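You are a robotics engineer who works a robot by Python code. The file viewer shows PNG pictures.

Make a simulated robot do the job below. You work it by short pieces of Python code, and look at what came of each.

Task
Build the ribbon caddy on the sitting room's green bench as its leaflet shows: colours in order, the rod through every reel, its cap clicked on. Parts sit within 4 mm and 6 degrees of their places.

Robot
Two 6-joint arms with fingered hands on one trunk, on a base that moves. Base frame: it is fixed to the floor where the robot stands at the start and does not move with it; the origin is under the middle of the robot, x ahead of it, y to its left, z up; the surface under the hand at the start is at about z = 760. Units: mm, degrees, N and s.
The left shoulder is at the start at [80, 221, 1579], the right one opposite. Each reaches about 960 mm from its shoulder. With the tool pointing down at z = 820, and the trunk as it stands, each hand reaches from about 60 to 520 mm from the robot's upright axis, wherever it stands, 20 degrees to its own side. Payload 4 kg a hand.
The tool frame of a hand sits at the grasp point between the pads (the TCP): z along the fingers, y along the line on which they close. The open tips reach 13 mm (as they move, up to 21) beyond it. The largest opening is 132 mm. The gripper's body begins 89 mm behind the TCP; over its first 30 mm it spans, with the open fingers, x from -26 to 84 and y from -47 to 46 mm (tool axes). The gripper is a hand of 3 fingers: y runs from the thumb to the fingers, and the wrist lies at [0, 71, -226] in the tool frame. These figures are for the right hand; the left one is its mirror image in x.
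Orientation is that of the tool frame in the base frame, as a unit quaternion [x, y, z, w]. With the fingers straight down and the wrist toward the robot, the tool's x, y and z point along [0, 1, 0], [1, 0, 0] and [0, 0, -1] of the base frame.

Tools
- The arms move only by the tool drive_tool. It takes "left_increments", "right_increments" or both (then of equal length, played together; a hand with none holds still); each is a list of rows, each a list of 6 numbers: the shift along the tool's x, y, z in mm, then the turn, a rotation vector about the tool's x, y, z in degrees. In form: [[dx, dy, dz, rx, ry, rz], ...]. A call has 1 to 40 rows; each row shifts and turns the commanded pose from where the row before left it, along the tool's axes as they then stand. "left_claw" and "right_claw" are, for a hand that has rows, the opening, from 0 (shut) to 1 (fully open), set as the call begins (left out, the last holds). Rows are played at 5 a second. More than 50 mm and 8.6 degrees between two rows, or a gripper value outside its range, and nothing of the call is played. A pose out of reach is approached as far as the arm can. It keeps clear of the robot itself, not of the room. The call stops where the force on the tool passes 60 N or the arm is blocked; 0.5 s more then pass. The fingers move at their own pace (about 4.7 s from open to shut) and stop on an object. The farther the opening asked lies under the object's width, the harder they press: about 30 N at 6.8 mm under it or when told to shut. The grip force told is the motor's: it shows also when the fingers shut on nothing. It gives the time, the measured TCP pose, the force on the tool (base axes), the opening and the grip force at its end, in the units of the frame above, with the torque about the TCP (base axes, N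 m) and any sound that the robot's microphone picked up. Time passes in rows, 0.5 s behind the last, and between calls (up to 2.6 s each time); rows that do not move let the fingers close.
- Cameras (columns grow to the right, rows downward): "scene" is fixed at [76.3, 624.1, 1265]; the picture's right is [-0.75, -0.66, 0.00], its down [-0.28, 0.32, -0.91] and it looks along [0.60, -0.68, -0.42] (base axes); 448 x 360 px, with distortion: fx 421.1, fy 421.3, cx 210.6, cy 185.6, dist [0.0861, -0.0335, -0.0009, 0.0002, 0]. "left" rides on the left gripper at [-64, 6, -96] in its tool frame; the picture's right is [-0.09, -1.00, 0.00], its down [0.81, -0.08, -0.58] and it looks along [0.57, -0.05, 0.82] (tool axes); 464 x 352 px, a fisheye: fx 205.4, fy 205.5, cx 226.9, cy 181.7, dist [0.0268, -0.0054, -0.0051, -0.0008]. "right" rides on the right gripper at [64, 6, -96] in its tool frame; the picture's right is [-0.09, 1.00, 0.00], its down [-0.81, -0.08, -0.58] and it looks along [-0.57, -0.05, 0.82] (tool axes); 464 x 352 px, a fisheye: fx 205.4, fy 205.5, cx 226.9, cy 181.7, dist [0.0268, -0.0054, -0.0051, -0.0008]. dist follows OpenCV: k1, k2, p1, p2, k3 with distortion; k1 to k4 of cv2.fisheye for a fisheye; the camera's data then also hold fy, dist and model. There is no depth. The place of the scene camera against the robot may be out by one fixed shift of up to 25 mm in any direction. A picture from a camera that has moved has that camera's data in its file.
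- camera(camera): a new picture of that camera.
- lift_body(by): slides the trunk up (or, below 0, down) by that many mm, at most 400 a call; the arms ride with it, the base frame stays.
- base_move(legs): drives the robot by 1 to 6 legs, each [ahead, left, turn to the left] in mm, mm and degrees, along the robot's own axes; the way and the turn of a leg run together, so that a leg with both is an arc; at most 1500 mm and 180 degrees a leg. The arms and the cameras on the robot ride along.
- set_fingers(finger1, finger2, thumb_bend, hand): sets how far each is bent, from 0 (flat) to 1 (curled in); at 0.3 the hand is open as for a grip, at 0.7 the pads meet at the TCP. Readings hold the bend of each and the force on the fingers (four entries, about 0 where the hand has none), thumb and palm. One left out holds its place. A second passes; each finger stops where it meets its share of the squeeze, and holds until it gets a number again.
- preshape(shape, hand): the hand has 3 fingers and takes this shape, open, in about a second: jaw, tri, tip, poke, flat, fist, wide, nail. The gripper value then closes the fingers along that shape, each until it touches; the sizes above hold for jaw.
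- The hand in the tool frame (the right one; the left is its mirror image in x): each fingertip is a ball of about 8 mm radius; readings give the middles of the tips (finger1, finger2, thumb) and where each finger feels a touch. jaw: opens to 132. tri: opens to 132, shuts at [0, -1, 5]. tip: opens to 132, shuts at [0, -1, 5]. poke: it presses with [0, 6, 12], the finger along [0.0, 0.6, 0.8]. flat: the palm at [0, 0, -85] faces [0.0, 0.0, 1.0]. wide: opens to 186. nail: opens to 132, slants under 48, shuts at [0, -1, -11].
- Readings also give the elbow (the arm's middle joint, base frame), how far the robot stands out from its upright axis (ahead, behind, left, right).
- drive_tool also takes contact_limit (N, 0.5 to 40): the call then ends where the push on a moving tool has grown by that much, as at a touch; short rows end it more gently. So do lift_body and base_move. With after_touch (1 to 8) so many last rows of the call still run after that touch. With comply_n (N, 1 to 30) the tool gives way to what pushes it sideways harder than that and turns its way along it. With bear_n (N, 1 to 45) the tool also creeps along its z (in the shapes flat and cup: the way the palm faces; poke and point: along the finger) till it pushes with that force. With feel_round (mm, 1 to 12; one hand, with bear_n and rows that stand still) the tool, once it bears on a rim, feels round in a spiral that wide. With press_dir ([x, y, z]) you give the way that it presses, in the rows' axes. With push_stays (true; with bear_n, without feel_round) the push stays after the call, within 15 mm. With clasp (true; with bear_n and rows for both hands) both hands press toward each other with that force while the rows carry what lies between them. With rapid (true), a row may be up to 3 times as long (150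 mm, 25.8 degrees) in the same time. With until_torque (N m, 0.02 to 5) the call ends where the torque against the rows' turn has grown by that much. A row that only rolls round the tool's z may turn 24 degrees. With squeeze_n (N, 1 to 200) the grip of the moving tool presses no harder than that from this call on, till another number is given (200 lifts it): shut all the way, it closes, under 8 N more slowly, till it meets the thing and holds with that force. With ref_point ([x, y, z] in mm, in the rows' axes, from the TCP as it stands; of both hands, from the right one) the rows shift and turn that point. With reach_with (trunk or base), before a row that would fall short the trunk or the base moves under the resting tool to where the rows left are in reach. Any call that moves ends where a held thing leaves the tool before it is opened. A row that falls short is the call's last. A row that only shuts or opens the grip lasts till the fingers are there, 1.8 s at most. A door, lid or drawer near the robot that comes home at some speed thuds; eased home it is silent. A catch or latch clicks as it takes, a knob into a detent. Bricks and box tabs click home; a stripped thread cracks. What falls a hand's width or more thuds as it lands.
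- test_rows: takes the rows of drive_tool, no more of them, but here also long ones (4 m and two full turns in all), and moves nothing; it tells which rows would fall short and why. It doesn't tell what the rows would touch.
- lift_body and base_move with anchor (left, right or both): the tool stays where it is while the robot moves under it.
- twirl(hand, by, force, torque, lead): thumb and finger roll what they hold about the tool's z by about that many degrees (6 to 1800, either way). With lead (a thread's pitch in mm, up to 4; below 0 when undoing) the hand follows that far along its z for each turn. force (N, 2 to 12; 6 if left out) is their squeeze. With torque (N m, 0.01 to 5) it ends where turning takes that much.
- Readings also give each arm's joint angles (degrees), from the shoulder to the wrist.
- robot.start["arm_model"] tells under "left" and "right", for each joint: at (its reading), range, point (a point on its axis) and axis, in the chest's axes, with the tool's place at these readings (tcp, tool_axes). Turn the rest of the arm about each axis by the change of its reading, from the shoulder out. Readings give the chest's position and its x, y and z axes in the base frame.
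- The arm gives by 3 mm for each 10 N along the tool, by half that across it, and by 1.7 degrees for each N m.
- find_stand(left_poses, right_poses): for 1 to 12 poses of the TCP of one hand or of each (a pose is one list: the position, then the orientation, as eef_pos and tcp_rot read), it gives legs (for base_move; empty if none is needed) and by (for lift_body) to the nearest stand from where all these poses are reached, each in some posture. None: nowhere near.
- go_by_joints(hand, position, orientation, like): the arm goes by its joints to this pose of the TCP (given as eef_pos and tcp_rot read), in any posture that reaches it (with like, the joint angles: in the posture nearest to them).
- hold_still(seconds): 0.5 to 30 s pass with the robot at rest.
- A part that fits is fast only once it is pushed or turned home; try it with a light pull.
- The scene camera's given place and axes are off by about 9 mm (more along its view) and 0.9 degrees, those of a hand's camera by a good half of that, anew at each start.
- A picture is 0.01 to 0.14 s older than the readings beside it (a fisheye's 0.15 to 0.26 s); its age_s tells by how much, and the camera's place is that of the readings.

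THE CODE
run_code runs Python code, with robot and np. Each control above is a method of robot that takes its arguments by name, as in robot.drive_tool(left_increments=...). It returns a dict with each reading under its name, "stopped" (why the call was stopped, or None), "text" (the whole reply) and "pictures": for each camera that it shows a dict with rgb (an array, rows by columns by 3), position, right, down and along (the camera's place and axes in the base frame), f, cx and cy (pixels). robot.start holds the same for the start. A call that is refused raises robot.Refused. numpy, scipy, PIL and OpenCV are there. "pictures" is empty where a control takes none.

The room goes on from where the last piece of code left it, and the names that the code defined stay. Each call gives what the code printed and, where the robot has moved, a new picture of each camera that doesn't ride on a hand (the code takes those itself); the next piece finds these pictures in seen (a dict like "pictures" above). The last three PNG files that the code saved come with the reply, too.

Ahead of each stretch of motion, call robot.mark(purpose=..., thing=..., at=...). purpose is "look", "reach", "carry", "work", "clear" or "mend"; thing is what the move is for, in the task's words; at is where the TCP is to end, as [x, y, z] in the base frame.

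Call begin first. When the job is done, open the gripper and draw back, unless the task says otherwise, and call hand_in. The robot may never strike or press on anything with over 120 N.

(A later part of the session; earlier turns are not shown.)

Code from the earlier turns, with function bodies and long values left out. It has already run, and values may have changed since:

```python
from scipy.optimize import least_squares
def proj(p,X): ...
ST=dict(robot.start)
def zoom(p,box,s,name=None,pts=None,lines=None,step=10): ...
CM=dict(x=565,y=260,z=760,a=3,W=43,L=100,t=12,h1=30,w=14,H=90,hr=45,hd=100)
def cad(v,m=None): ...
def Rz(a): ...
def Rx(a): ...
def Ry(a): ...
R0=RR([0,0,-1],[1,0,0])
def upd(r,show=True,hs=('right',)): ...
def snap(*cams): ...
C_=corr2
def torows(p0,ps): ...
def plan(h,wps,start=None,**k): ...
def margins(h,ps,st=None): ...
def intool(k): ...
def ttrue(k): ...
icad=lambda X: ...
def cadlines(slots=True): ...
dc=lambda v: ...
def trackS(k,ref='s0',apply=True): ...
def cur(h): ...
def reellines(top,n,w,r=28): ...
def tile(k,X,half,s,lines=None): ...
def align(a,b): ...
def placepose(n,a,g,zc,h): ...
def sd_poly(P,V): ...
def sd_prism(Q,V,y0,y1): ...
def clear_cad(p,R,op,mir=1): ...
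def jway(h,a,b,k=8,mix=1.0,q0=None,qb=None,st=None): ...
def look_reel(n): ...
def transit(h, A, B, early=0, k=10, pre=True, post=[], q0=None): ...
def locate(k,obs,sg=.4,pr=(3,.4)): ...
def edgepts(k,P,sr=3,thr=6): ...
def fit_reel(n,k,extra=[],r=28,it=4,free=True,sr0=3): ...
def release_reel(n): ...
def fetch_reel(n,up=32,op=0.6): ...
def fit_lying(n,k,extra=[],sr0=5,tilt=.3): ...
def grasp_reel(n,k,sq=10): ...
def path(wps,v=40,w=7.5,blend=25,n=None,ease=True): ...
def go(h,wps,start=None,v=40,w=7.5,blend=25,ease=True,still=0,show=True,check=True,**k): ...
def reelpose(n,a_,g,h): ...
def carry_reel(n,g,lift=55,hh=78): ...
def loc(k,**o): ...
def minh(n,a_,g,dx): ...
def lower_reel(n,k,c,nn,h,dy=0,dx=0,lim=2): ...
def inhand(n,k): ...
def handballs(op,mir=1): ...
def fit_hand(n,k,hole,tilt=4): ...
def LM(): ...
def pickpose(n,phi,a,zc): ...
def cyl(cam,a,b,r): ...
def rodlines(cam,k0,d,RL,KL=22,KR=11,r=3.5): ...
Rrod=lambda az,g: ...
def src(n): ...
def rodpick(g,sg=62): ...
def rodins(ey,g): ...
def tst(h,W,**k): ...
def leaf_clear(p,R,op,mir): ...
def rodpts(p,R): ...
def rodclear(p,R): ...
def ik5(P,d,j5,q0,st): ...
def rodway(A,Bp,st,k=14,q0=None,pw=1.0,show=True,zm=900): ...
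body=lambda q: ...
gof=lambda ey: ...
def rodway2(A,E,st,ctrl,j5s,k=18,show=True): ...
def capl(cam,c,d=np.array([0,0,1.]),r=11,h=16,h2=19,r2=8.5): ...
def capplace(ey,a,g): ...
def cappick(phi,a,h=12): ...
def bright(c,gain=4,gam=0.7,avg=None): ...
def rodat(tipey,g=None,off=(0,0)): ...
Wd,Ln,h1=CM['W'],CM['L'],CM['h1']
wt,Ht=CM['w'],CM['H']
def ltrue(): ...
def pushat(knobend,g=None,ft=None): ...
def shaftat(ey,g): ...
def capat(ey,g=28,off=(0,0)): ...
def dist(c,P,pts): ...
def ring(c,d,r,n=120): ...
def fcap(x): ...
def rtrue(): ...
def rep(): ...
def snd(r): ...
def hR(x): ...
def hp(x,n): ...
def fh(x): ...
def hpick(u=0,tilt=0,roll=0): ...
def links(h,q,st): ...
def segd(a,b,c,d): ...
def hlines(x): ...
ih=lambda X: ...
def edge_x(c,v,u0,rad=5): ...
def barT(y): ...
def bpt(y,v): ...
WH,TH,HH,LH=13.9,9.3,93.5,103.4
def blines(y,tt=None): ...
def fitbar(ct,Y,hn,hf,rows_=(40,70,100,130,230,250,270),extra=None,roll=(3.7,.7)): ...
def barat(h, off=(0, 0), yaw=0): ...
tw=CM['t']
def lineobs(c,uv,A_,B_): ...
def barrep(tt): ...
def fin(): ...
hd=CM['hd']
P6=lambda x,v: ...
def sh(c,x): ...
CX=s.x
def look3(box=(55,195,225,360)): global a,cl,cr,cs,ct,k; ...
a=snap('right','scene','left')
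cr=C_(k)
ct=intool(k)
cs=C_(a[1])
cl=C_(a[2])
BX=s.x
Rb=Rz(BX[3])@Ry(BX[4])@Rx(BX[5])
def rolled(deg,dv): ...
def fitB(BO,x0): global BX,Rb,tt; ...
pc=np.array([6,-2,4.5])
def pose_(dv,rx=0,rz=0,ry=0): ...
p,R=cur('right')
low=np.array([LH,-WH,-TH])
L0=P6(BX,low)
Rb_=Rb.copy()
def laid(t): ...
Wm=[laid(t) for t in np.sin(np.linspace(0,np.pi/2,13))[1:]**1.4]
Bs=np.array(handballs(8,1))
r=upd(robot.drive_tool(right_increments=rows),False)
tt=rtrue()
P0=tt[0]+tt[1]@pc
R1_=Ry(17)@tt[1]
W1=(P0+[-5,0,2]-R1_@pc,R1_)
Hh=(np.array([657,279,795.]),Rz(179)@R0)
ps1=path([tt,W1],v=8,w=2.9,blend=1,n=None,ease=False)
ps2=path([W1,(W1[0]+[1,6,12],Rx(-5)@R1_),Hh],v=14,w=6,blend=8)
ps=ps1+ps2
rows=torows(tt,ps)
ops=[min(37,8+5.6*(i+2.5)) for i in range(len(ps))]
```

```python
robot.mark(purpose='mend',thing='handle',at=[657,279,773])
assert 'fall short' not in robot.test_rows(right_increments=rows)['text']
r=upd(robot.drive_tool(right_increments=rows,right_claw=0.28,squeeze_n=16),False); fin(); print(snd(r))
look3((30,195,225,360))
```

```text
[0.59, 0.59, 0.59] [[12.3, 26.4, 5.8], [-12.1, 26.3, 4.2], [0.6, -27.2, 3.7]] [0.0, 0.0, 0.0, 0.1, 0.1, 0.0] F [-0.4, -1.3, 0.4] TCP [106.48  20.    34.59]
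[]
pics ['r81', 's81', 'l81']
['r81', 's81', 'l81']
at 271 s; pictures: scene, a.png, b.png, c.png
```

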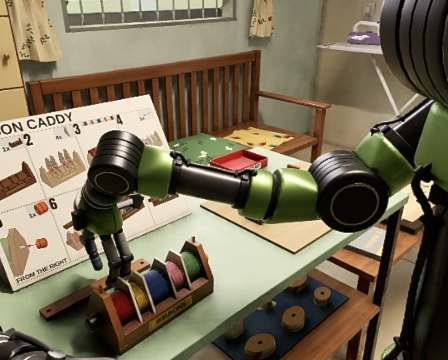

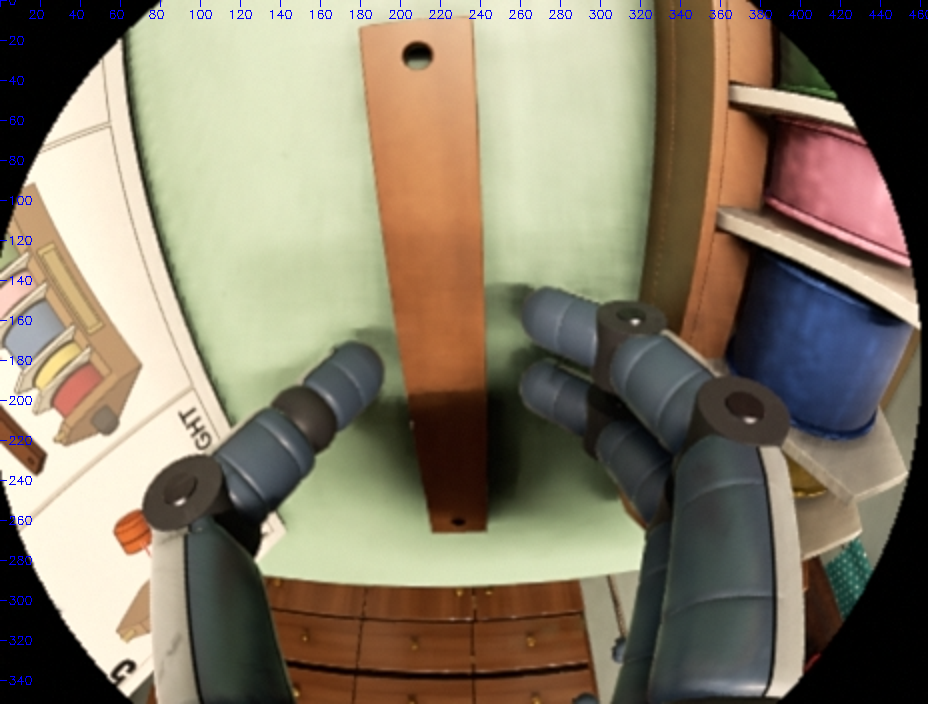

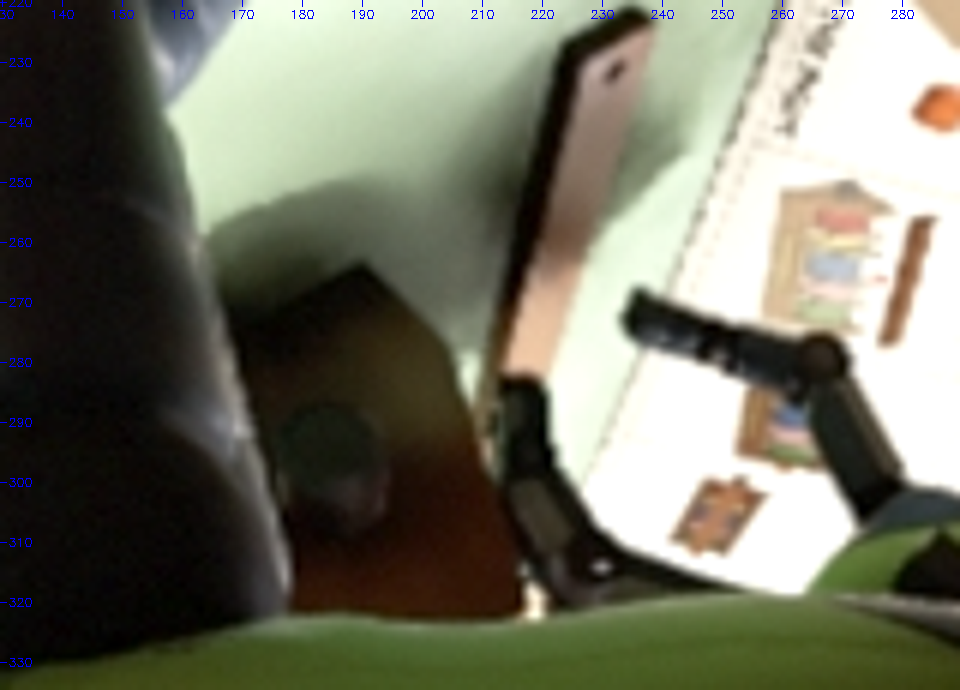

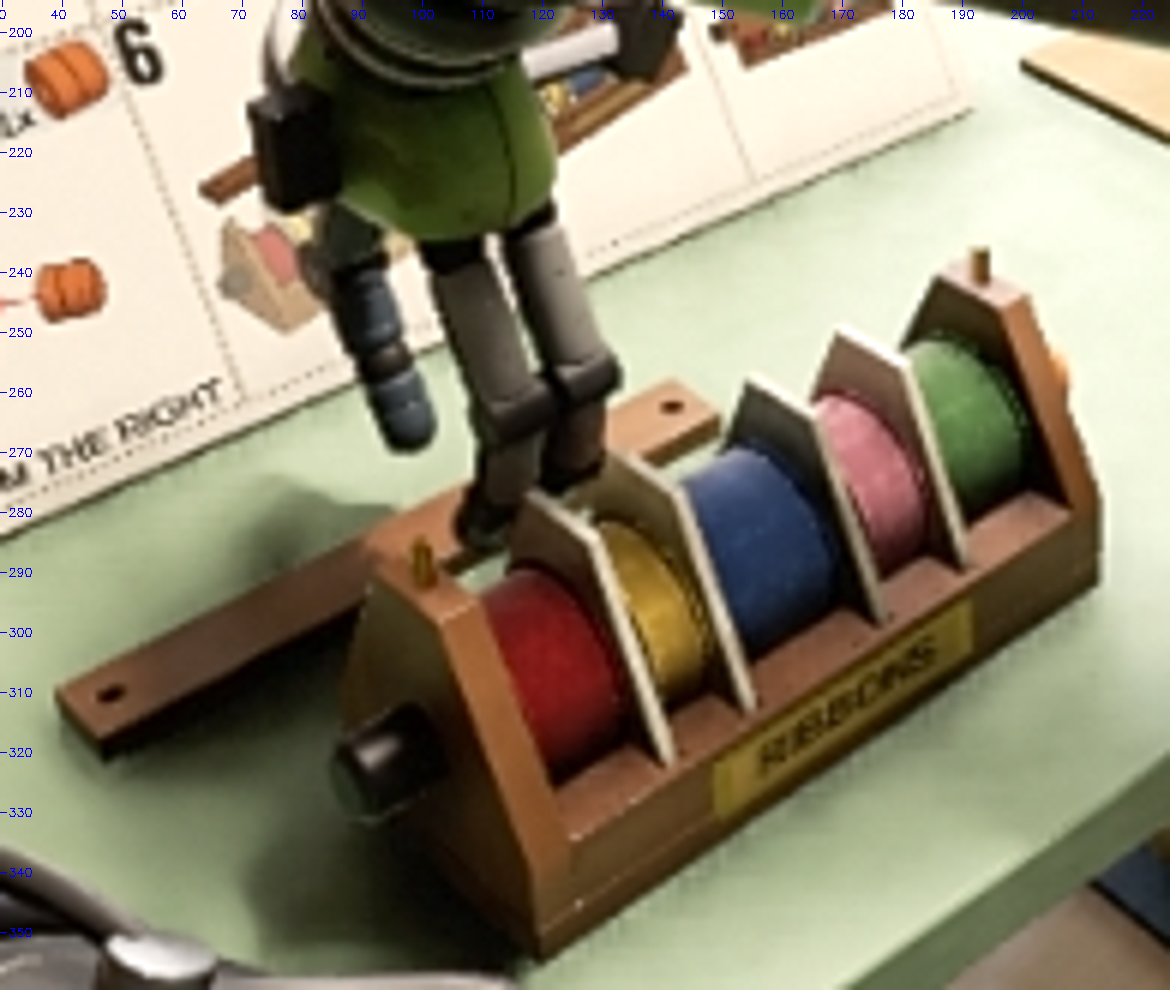

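```python
Y=fitbar(ct,np.array([-15,-3,25,0,0,1.]),(208.6,27.8),(229,260.8),rows_=(20,50,80,110,140,170,225,255),roll=(0,.5)); Y=fitbar(ct,Y,(208.6,27.8),(229,260.8),rows_=(20,50,80,110,140,170,225,255),roll=(0,.5))
p,R=cur('right'); c_=p+R@Y[:3]; ub=R@barT(Y)[1][:,0]; hb=np.degrees(np.arctan2(ub[1],ub[0])); print(c_,ub,hb)
gR=Rz(hb+90)@R0@Rx(-2.5); ub=Rz(hb)[:,0]
gp=np.r_[(c_-15*ub)[:2],c_[2]-TH+6.3]-gR@[0,0,4.5]; print([(gR@t).round(1) for t in ([0,26,5.],[0,-27,3.7])],clear_cad(gp,gR,37))
go('right',[(gp+[0,0,11],gR),(gp,gR)],v=3,w=1.2,blend=2,contact_limit=2,show=False,right_claw=0.25); fin(); print(ST['stopped'],cur('right')[0]-gp,ST['right_touch'])
a=snap('right'); k=a[0]; ct=intool(k); zoom(ct,(130,0,340,300),4,'a.png')
```

```text
[-15.62  -4.29  24.22   0.04   0.86   2.55  13.95] [-0.5  0.  -0.3  0.1  0.1 -0.3  0.3 -0.2  0.7  0.2  0.4 -1.4 -0.1  0.   0.3  0.2  0.2  0.3  0.2  0.1  0.3]
[-15.62  -4.29  24.21   0.04   0.86   2.55  13.95] [-0.5  0.  -0.3  0.1  0.2 -0.3  0.3 -0.2  0.6  0.3  0.4 -1.6 -0.2  0.   0.4  0.   0.2  0.4  0.1  0.1  0.2]
[661.44 292.6  771.22] [ 0.06  1.   -0.02] 86.34814180813487
[array([-26.1,   1.7,  -3.9]), array([26.8, -1.7, -4.9])] (-2.2, 'bench', [0.0, -26.0, 5.0])
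move err [0.25 1.45 3.45] cum [0. 0. 0.] STOP
[0.6, 0.6, 0.61] [[12.0, 24.6, 5.4], [-11.8, 23.7, 5.2], [0.0, -24.8, 4.0]] [0.0, 0.0, 0.1, 0.1, 1.6, 0.1] F [-0.5, -0.4, 1.5] TCP [110.6   22.11  15.35]
stopped in row 10 (right hand): the force on the tool changed by as much as was asked; the commanded pose now lies on the row's line, as far along as the tool got [0.25 1.45 3.45] [None, None, [2.5, -27.4, 14.3]]
pics ['r82']
at 274 s; pictures: scene, a.png
```

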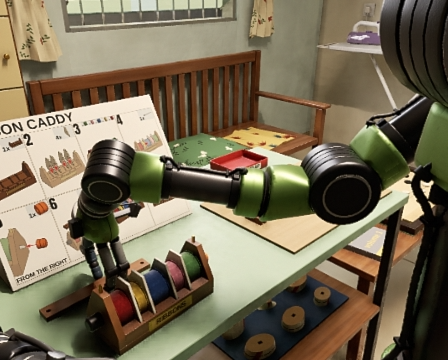

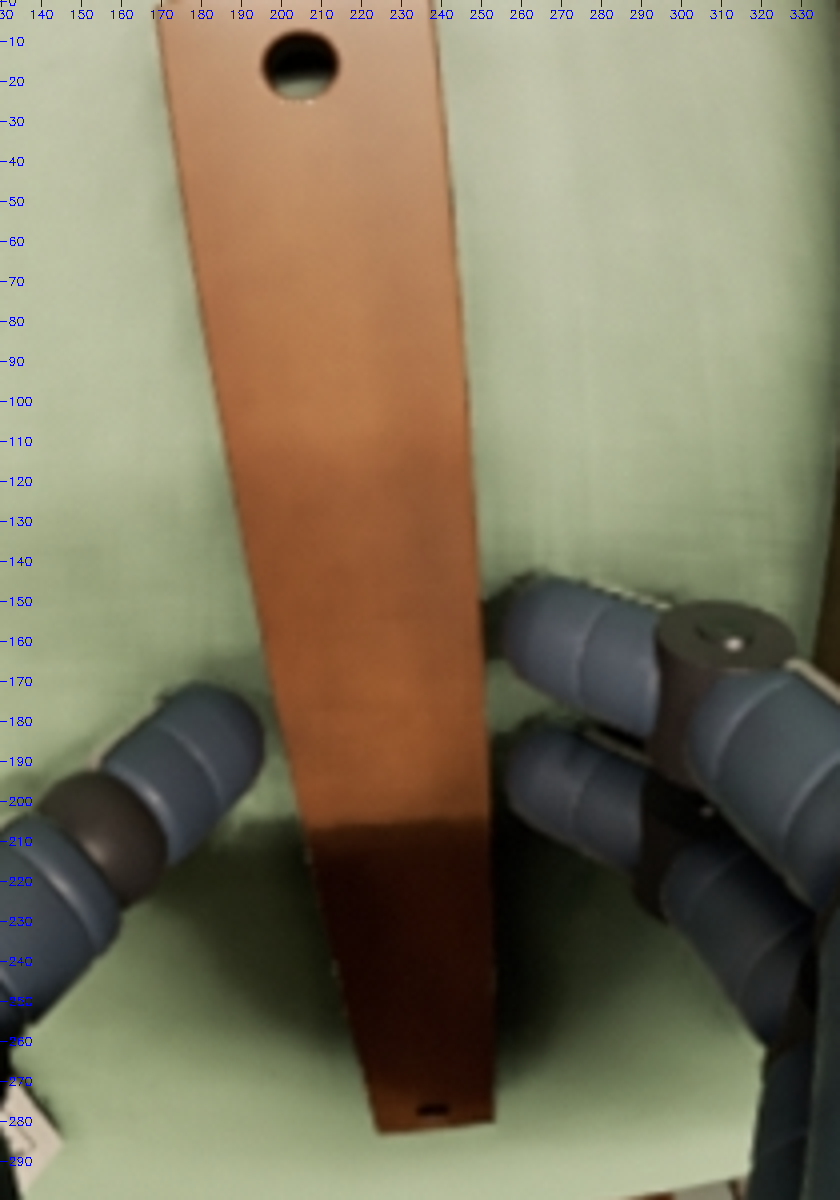

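```python
r=upd(robot.drive_tool(right_increments=[[0,0,0,1.0,0,0]]+[[0]*6]*5,right_claw=0.0,squeeze_n=14,bear_n=4),False); fin(); print(snd(r),ST['right_touch'])
a=snap('right'); k=a[0]; ct=intool(k); zoom(bright(ct,1.2,.8),(130,0,340,300),4,'a.png')
```

```text
[0.63, 0.63, 0.63] [[11.6, 20.3, 4.7], [-12.3, 20.2, 4.7], [-0.1, -19.8, 3.9]] [6.8, 6.7, 0.0, 0.1, 15.1, 0.0] F [0.4, 1.0, 4.1] TCP [111.54  21.72  14.21]
[] [[12.4, 14.4, 4.8], [-11.7, 14.1, 4.9], [0.4, -14.3, 5.5]]
pics ['r83']
at 276 s; pictures: scene, a.png
```

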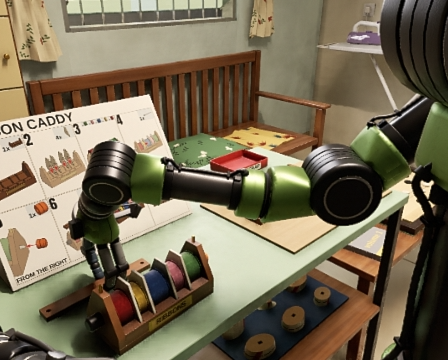

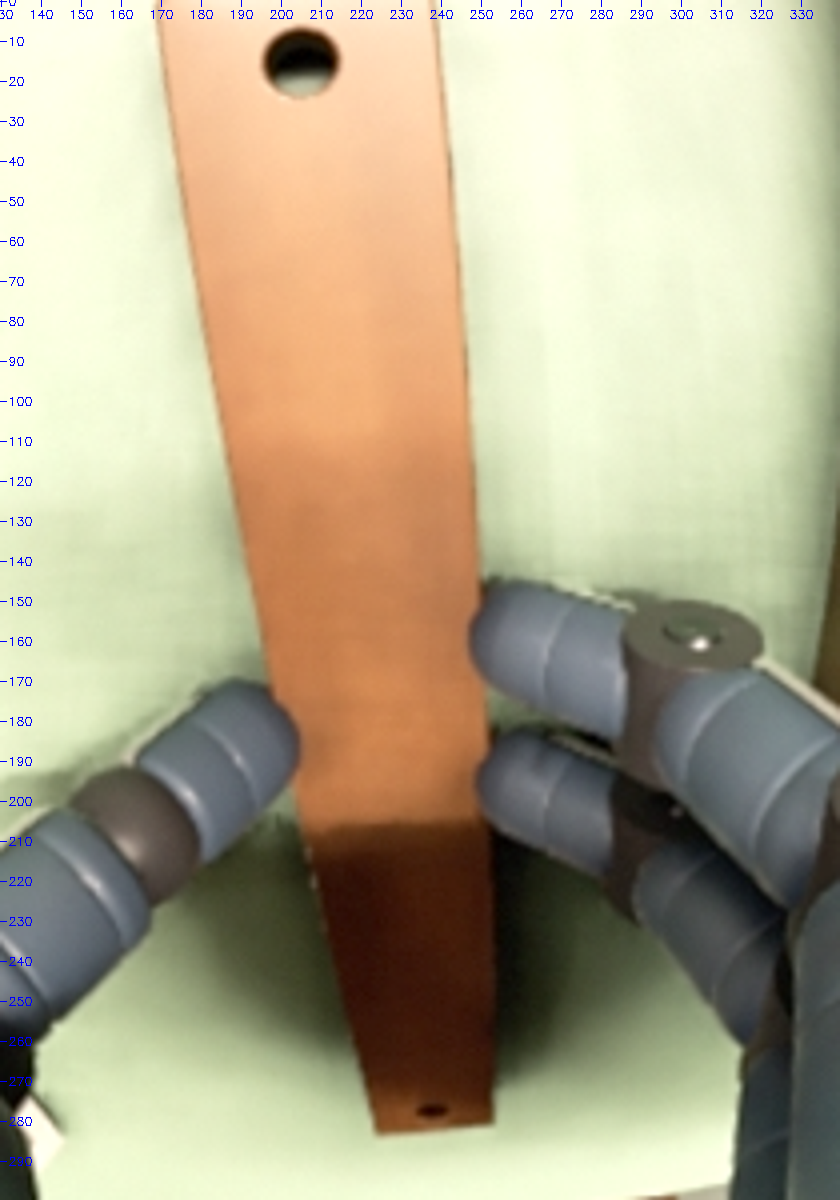

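```python
obs=[((100.2,284.3),[0,93.5,hd]),((192.8,236.2),[0,-93.5,hd]),((213.3,276.5),[-Wd,-Ln,h1]),((212.8,291.3),[-Wd,-Ln,0]),((120.3,354.4),[-Wd,Ln,0]),((196.3,246.2),[-wt,-Ln+tw,Ht]),((103.6,298.4),[-wt,Ln,Ht])]
c81=C_('s81'); s=least_squares(lambda x:np.concatenate([np.ravel(proj(c81,P6(np.r_[x[0],x[1],CX[2],x[2],0,0],v)))-uv for uv,v in obs]),[549,261,-2]); print(s.x,s.fun.round(1)); CM['x'],CM['y'],CM['a']=s.x
p,R=cur('right'); up=R.T@[0,0,1.]
r=upd(robot.drive_tool(right_increments=[list(up*h_)+[0,0,0] for h_ in (3,6,8)]),False); fin(); print(snd(r),ST['right_touch'])
a=snap('right','scene'); k=a[0]; ct=intool(k); zoom(bright(ct,1.2,.8),(130,0,340,300),4,'a.png'); zoom(C_(a[1]),(30,195,225,360),6,'c.png',lines=cadlines())
```

```text
[547.99 259.79  -2.29] [ 0.2  0.8  0.3 -0.4 -0.2  0.2  0.3 -0.5 -0.2 -0.   0.1 -0.1 -0.5 -0.2]
[0.63, 0.63, 0.63] [[11.6, 20.3, 4.7], [-12.3, 20.2, 4.7], [-0.1, -19.8, 3.9]] [6.1, 6.1, 0.0, 0.0, 12.7, 0.1] F [0.4, 0.9, -0.5] TCP [111.67  23.51  29.24]
[] [[11.7, 13.8, 5.4], [-11.9, 13.2, 6.3], [0.6, -14.2, 3.6]]
pics ['r84', 's84']
at 277 s; pictures: scene, a.png, c.png
```

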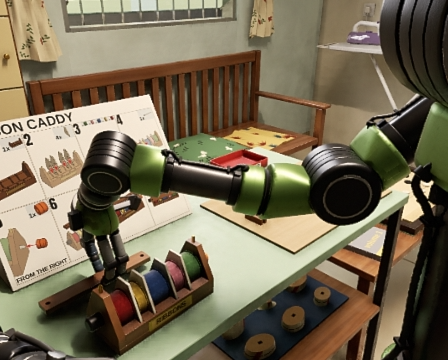

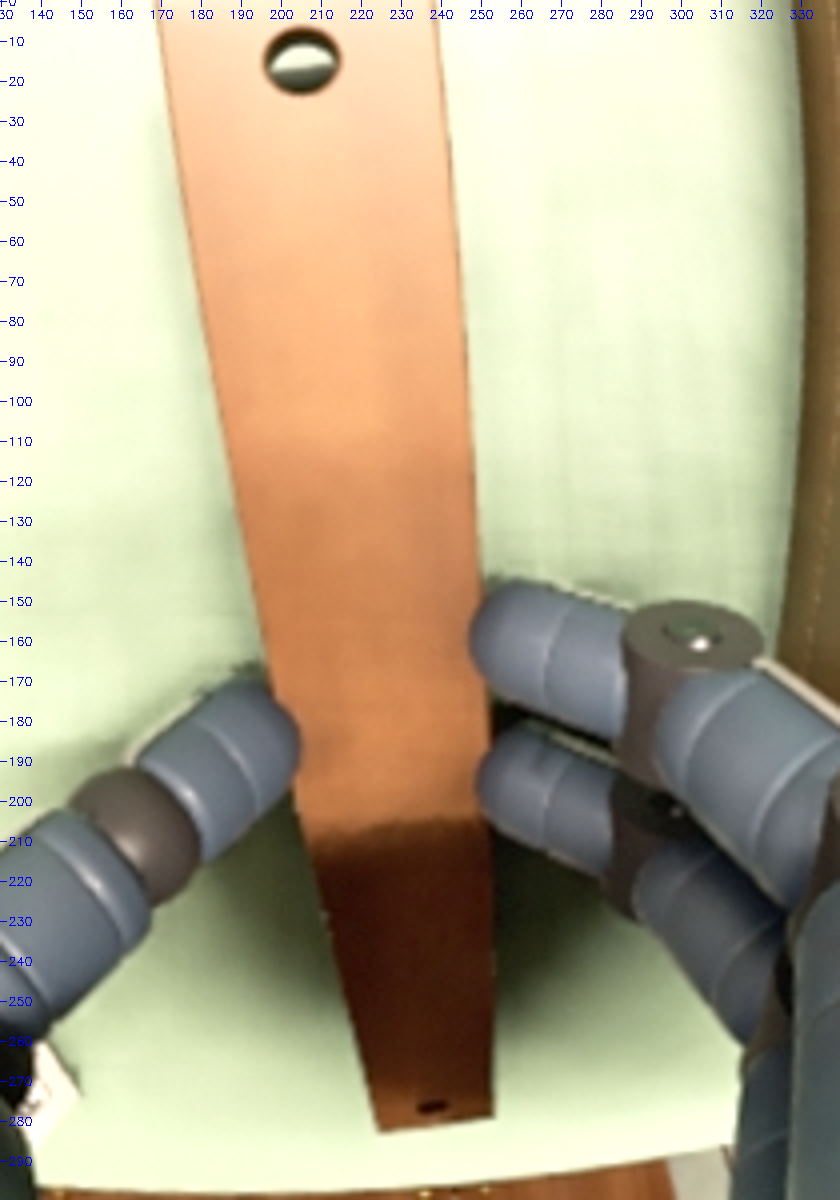

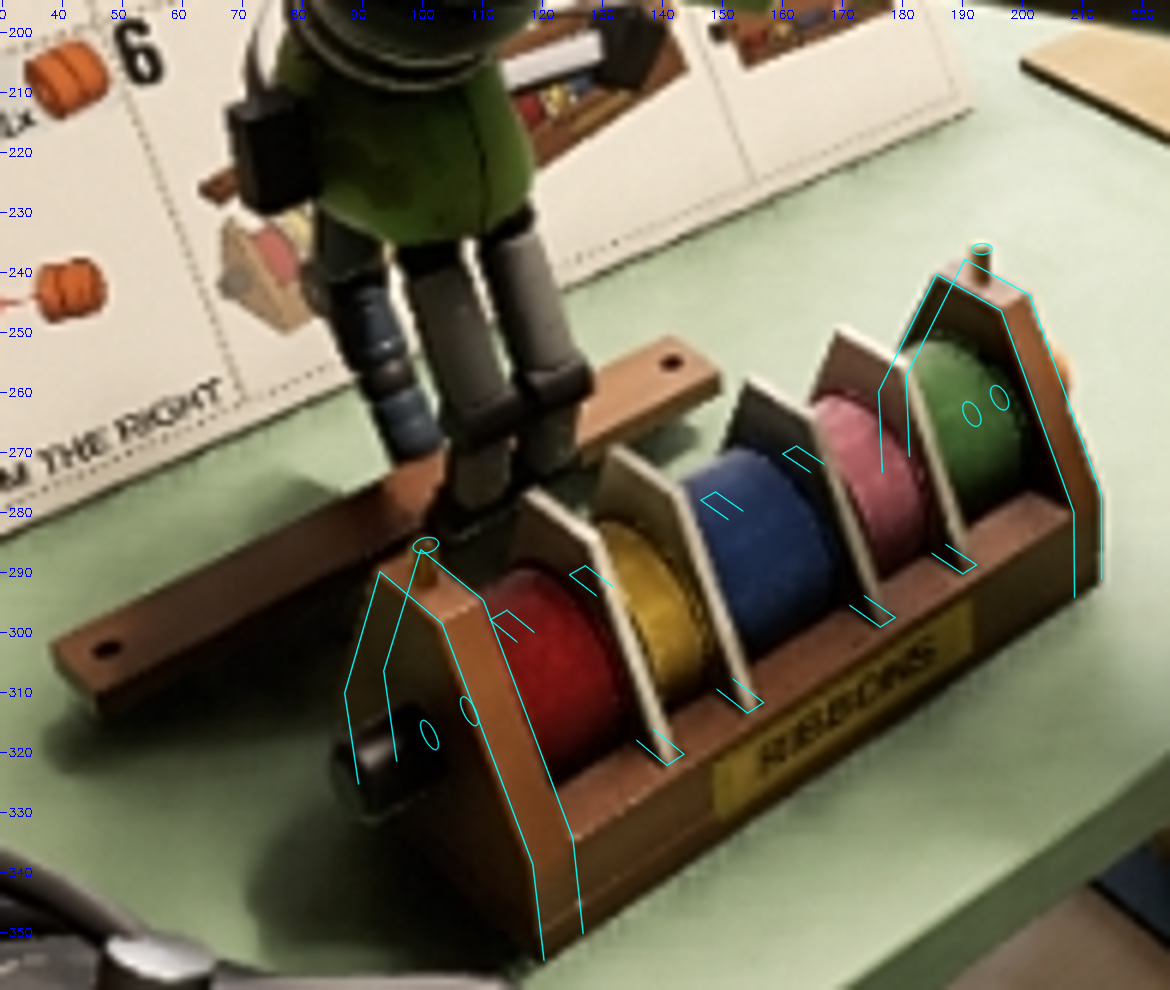

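```python
for _ in range(2): Y=fitbar(ct,np.array([-15,0,4.5,1.5,0,0.]) if _==0 else Y,(205.3,14.9),(237.6,276.4),rows_=(20,50,80,110,135,255,268),roll=(1.5,.7))
p,R=cur('right'); E=barat(109)
W=[(p+[-6,-4,70],R),(E[0]+dc([52,14,14]),E[1]),(E[0]+dc([6,2,12]),E[1]),E]
rows,ps=plan('right',W,v=22,w=4,blend=22)
def barclear(pp,R_):
    q=np.array([icad(pp+R_@bpt(Y,[u,v,-TH])) for u in np.linspace(-100,100,5) for v in (-14,0,14)])
    return round(min(max(x[2]-100,(abs(x[0])-14)*.89+(x[2]-87.5)*.46) for x in q))
print(len(rows),[(clear_cad(*w_,26)[0],barclear(*w_)) for w_ in ps],margins('right',ps))
robot.mark(purpose='mend',thing='handle',at=barat(88)[0].tolist())
go('right',W,v=22,w=4,blend=22,show=False); fin()
a=snap('right','scene'); k=a[0]; cr=C_(k); print(a); tt=ttrue(k); ct=intool(k); cs=C_(a[1])
zoom(bright(cr,1.15,.75,'right'),(140,0,280,60),8,'a.png',step=5)
zoom(bright(cr,1.6,.65,'right'),(180,205,275,300),11,'b.png',step=5)
zoom(bright(cs,1.2,.8),(75,210,215,325),8,'c.png',lines=blines(Y,tt))
```

```text
[-12.79   0.06   4.25   1.58   1.13   0.25  13.86] [-1.   0.1  0.4 -0.1  0.5  0.4  0.   0.1 -0.2 -0.4  0.1  0.1  0.4  0.5  0.   0.  -0.4 -0.6  0.1 -0.2]
[-12.8    0.06   4.23   1.58   1.15   0.25  13.85] [-1.   0.1  0.4 -0.1  0.5  0.5 -0.   0.2 -0.2 -0.4  0.2  0.2  0.3  0.5 -0.  -0.  -0.4 -0.6  0.1 -0.2]
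11 [(23.8, 44), (38.4, 50), (45.3, 59), (48.7, 63), (45.6, 60), (41.0, 50), (36.7, 39), (34.7, 24), (34.1, 21), (29.1, 16), (21.7, 9)] ([38, 37, 34, 31, 27, 24, 21, 19, 17, 16, 16], array([ -48.,   30.,    0.,   97.,  -28.,  -99., -141.]))
move err [ 0.11  1.55 -1.06] cum [ 0.11  1.55 -1.06] 
[0.63, 0.63, 0.63] [[11.6, 20.3, 4.7], [-12.3, 20.2, 4.7], [-0.1, -19.8, 3.9]] [5.9, 5.5, 0.1, 0.0, 11.9, 0.0] F [0.5, 0.3, 0.0] TCP [ -0.57 -10.46 121.15]
pics ['r85', 's85']
['r85', 's85']
at 280 s; pictures: scene, a.png, b.png, c.png
```

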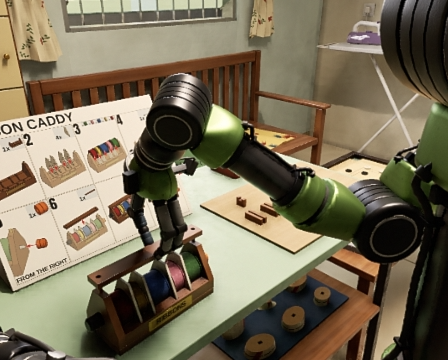

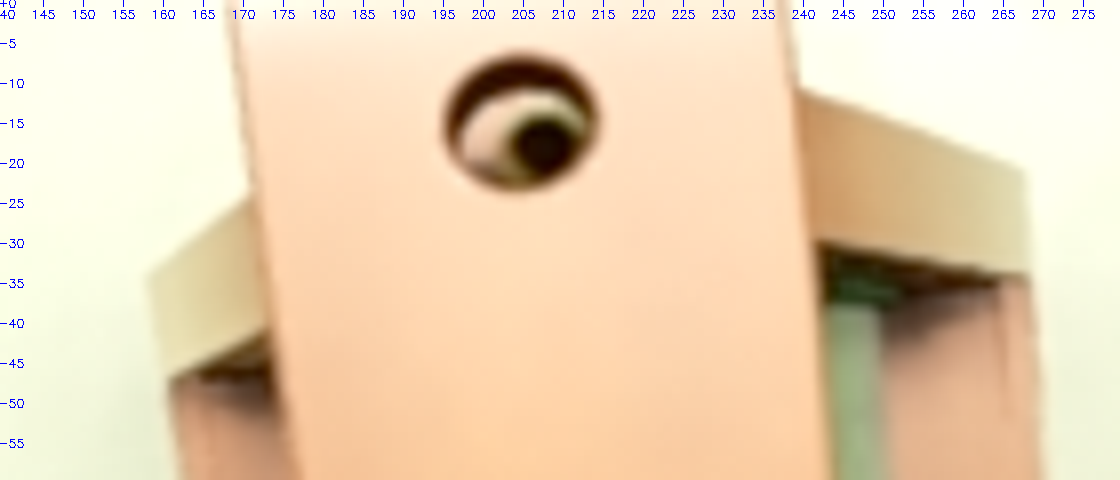

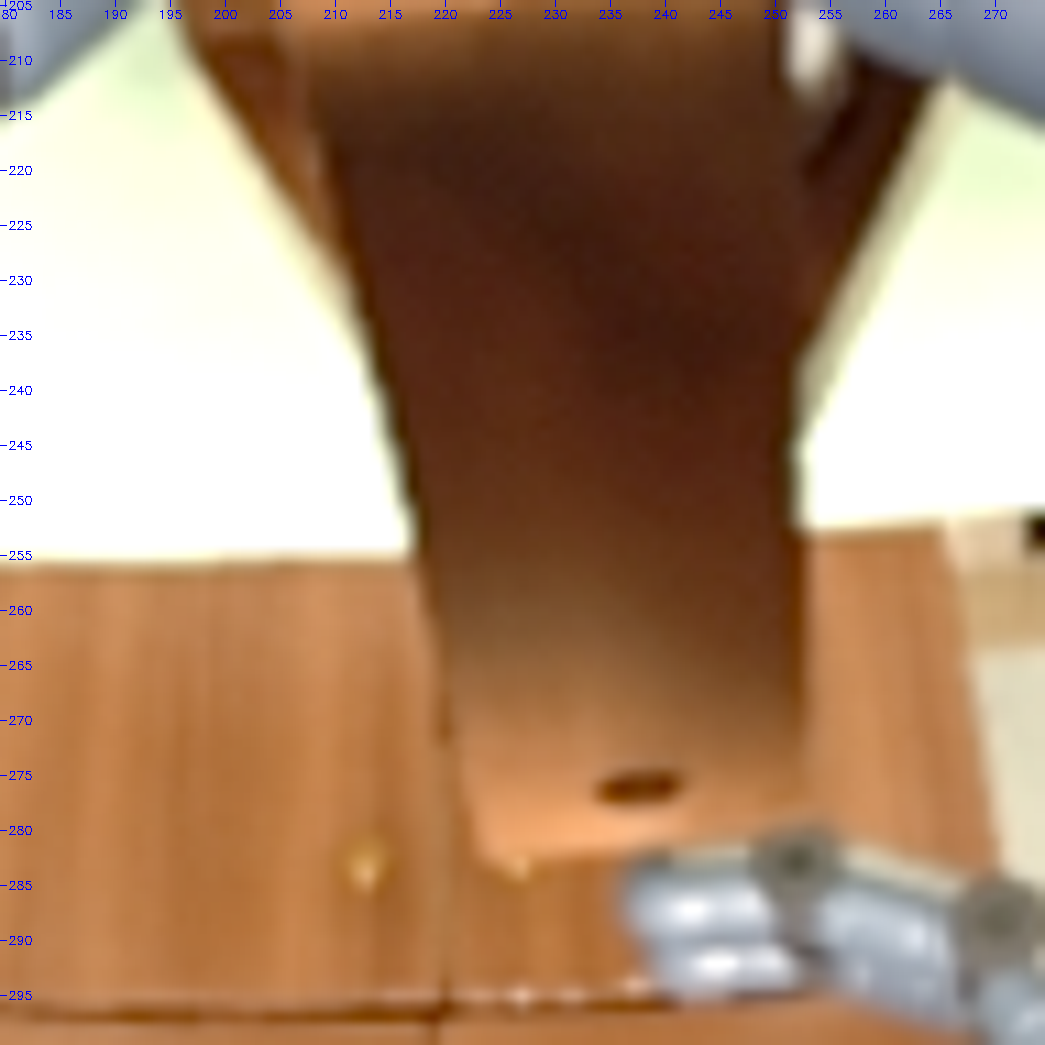

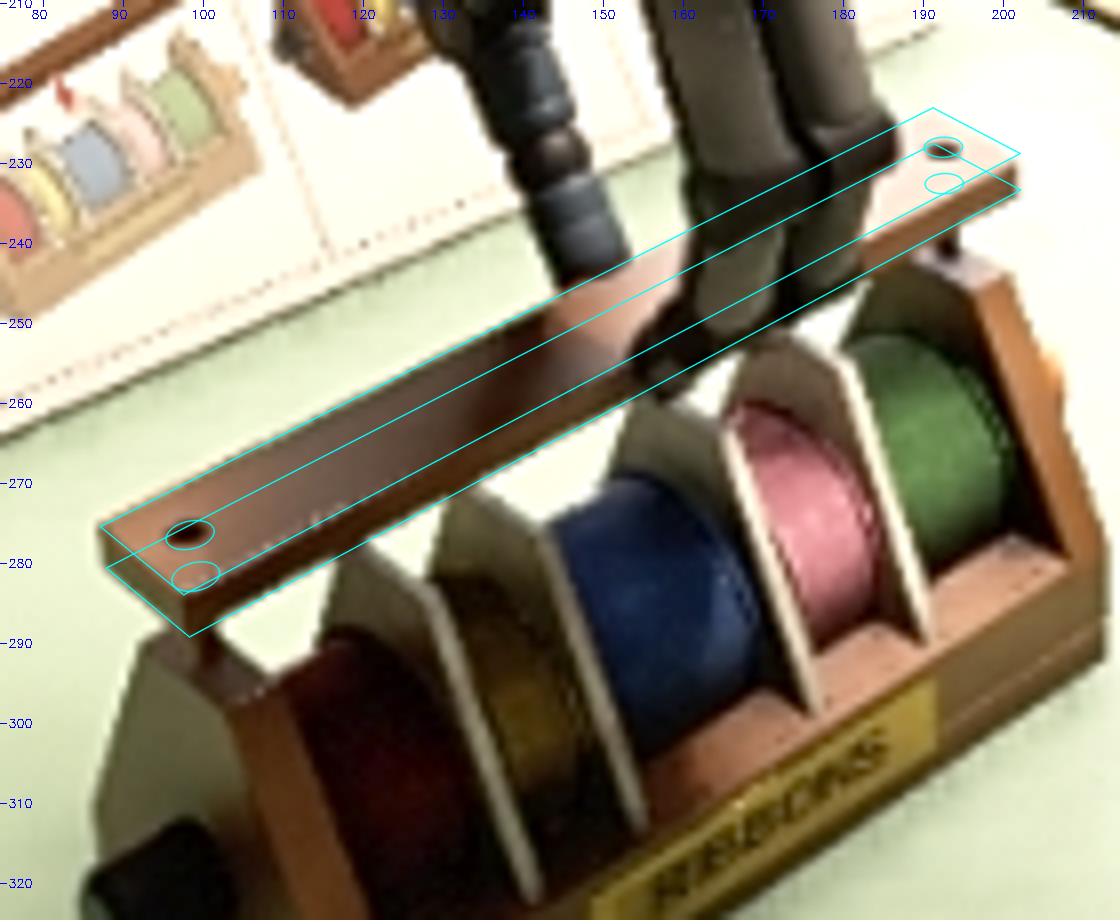

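```python
base=[((207.5,17.8),cad([0,-93.5,hd]))]*2+[((157.8,34.3),cad([Wd,-Ln,h1])),((160.3,47.2),cad([Wd,-Ln+tw,h1])),((267.7,21.2),cad([-Wd,-Ln,h1])),((268.2,34.1),cad([-Wd,-Ln+tw,h1]))]
for it in range(4):
    c=C_(k); ex=[lineobs(c,u,cad([Wd,Ln-tw,h1]),cad([wt,Ln-tw,Ht])) for u in ((198,211.3),(204,220.3),(209.5,228.3))]+[lineobs(c,u,cad([-Wd,Ln-tw,h1]),cad([-wt,Ln-tw,Ht])) for u in ((264.3,213),(258.8,225),(253,237))]
    locate(k,base+ex)
tt=ttrue(k); ct=intool(k)
Y=fitbar(ct,Y,(204.8,14.9),(237.6,276.1),rows_=(8,15,246,250),roll=(1.7,.7))
barrep(tt)
zoom(bright(cs,1.6,.7,'scene'),(78,260,128,305),20,'c.png',lines=blines(Y,tt)+cadlines())
zoom(bright(cs,1.2,.8),(172,212,212,252),20,'b.png',lines=blines(Y,tt)+cadlines())
```

```text
adj [-0.33  0.33 -0.3  -0.01  0.08  0.01] res [-0.1  0.2 -0.1  0.2  0.4 -0.5  0.1 -0.2 -0.5 -0.4  0.   0.3 -0.5  0.  -0.6 -0.  -0.7  0.2  0.8 -0.   0.7 -0.1  0.8  0. ]
adj [-0.35  0.39 -0.53 -0.07  0.1   0.01] res [-0.   0.2 -0.   0.2  0.4 -0.6  0.1 -0.3 -0.6 -0.4 -0.1  0.2 -0.3  0.  -0.4  0.1 -0.5  0.1  0.6  0.1  0.5  0.   0.6 -0.1]
adj [-0.36  0.46 -0.68 -0.09  0.1   0.02] res [-0.   0.2 -0.   0.2  0.4 -0.7  0.1 -0.3 -0.6 -0.5 -0.1  0.2 -0.2  0.  -0.3  0.1 -0.4  0.1  0.4  0.1  0.3  0.1  0.4 -0. ]
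adj [-0.35  0.5  -0.79 -0.12  0.11  0.01] res [-0.   0.2 -0.   0.2  0.5 -0.7  0.2 -0.4 -0.6 -0.5 -0.1  0.1 -0.1  0.1 -0.2  0.1 -0.3  0.1  0.3  0.1  0.3 -0.1  0.3  0.1]
[-12.69  -0.03   4.64   1.76   1.08   0.2   13.85] [-0.6  0.1  0.3 -0.1 -0.4  2.3  0.2 -0.1  0.3  0.3 -0.5 -0.2  0.1 -0.3]
R hole underside [  0.29 -92.09 108.15]
L hole underside [  0.36  94.91 108.37]
normal [-0.01 -0.    1.  ]
at 280 s; pictures: c.png, b.png
```

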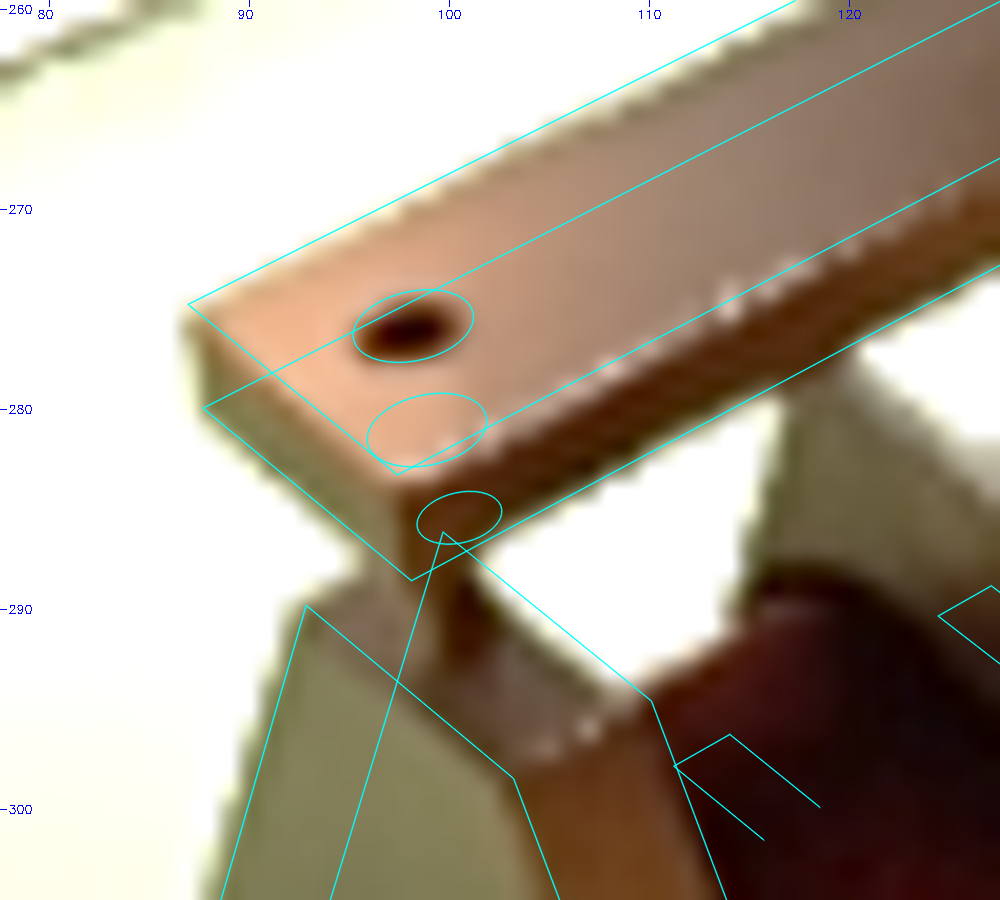

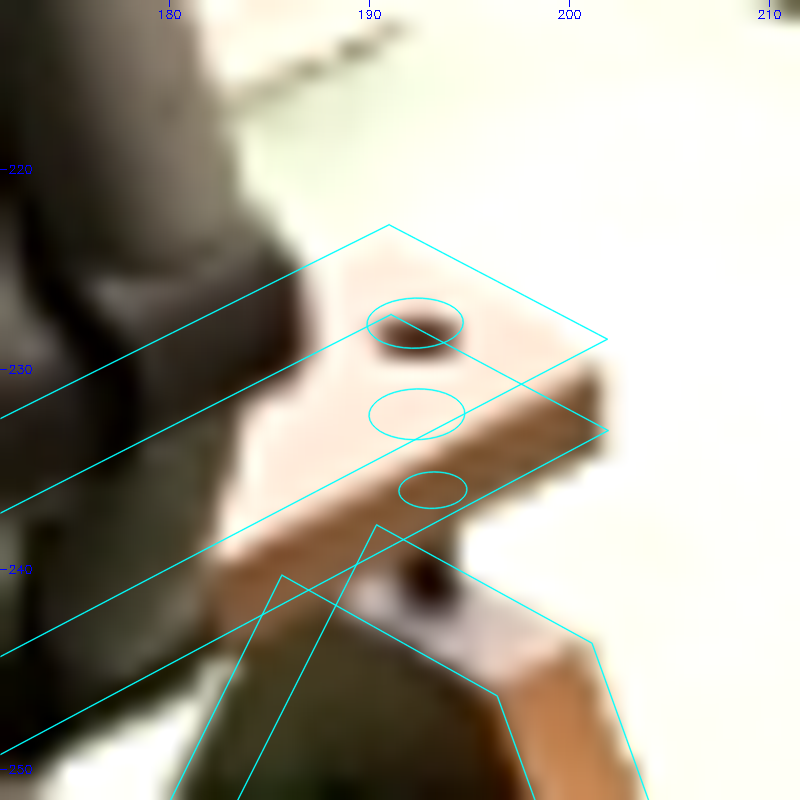

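```python
Y[4]-=0.25; Y[2]+=0.7; barrep(tt)
c0=cur('right'); OFFR=(c0[1].T@(tt[0]-c0[0]),c0[1].T@tt[1])
robot.mark(purpose='carry',thing='handle',at=barat(87.5)[0].tolist())
r=go('right',[barat(103),barat(85.5)],start=tt,v=2.0,w=0.6,blend=1,contact_limit=3,show=False); fin(); print(snd(r),ST['right_touch'],ST['right_ft_torque']); barrep(rtrue())
a=snap('right','scene'); k=a[0]; cr=C_(k); print(a); ct=intool(k); cs=C_(a[1])
zoom(bright(cr,1.0,.85),(110,0,330,300),4,'a.png')
zoom(bright(cs,1.15,.8,'scene'),(75,215,215,325),8,'c.png')
```

```text
R hole underside [  0.27 -92.04 107.04]
L hole underside [  0.35  94.96 108.08]
normal [-0.01 -0.01  1.  ]
move err [ 1.37  0.56 15.43] cum [0. 0. 0.] STOP
[0.67, 0.67, 0.65] [[13.0, 12.9, 3.1], [-11.9, 12.5, 3.7], [-0.3, -14.3, 3.6]] [0.5, 0.0, 0.1, 0.0, 3.2, 0.1] F [3.1, 0.2, 2.0] TCP [  1.52 -12.15 115.39]
["stopped in row 8 (right hand): the force on the tool changed by as much as was asked; the commanded pose now lies on the row's line, as far along as the tool got"] [[16.1, 12.0, 12.8], None, [0.1, -8.1, 6.2]] [-0.04, -0.02, 0.02]
R hole underside [  1.22 -92.8  100.44]
L hole underside [  1.75  94.2  101.57]
normal [-0.01 -0.01  1.  ]
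pics ['r86', 's86']
['r86', 's86']
at 282 s; pictures: scene, a.png, c.png
```

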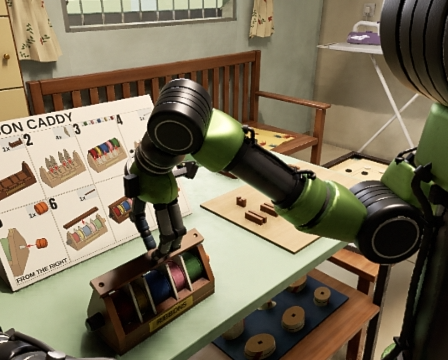

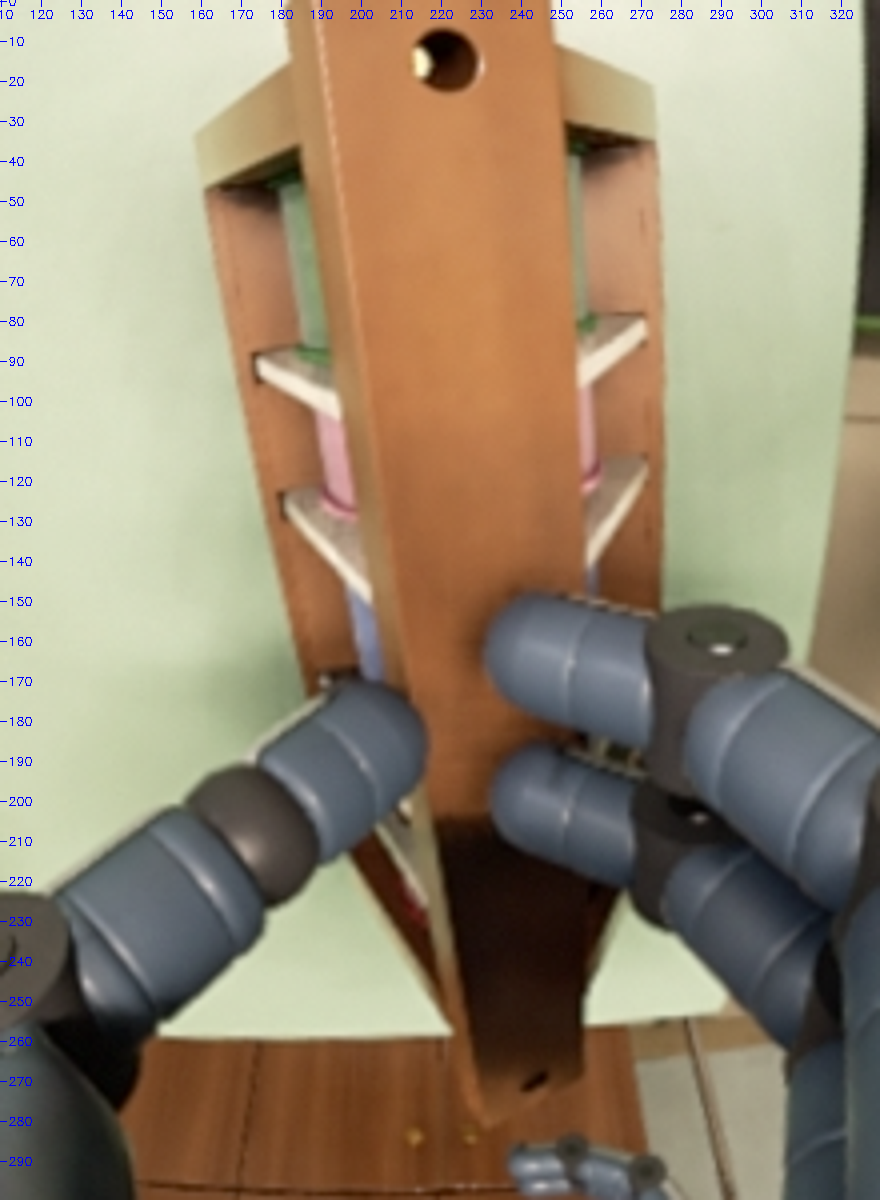

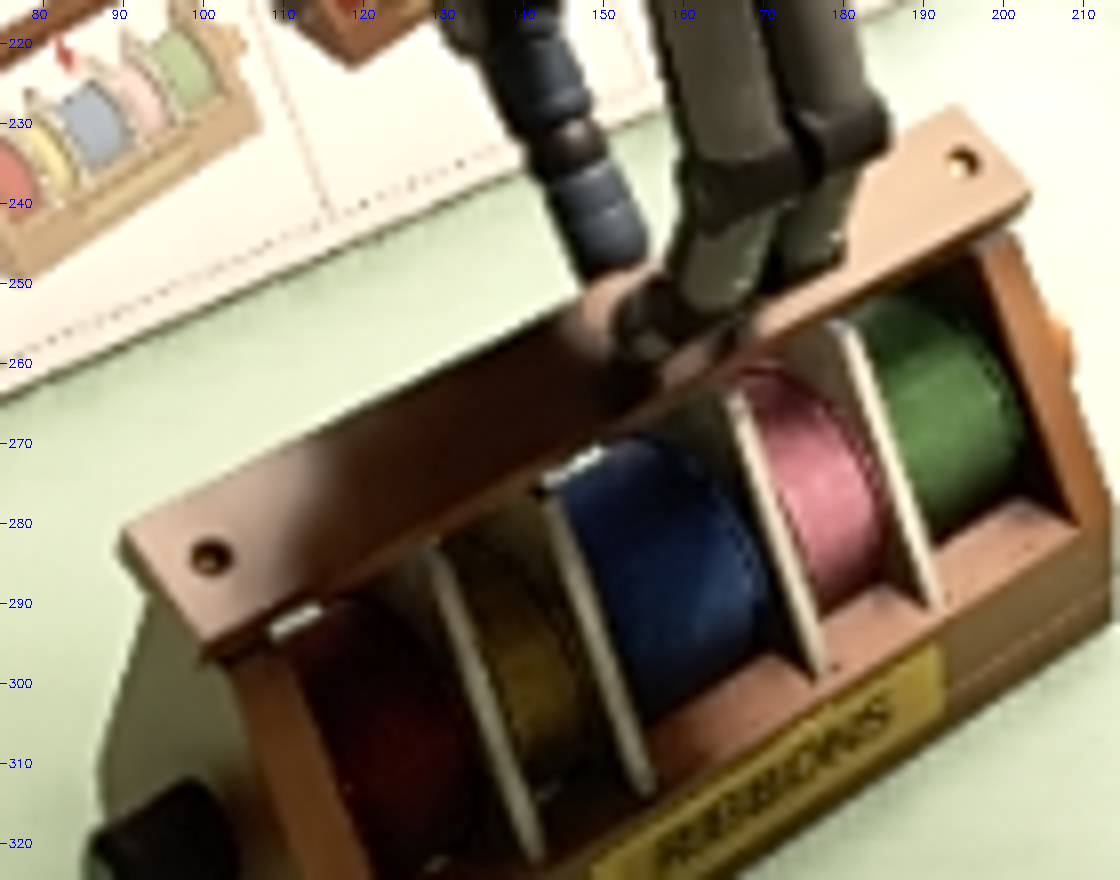

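```python
a=snap('right','scene','left'); k=a[0]; cr=C_(k); print(a); ct=intool(k); cs=C_(a[1]); cl=C_(a[2])
zoom(bright(cr,1.0,.85),(110,0,330,300),4,'a.png'); zoom(bright(cl,1.3,.8),(130,220,290,335),6,'b.png')
zoom(bright(cs,1.15,.8),(70,215,225,360),7,'c.png',lines=cadlines())
```

```text
pics ['r87', 's87', 'l87']
['r87', 's87', 'l87']
at 282 s; pictures: a.png, b.png, c.png
```

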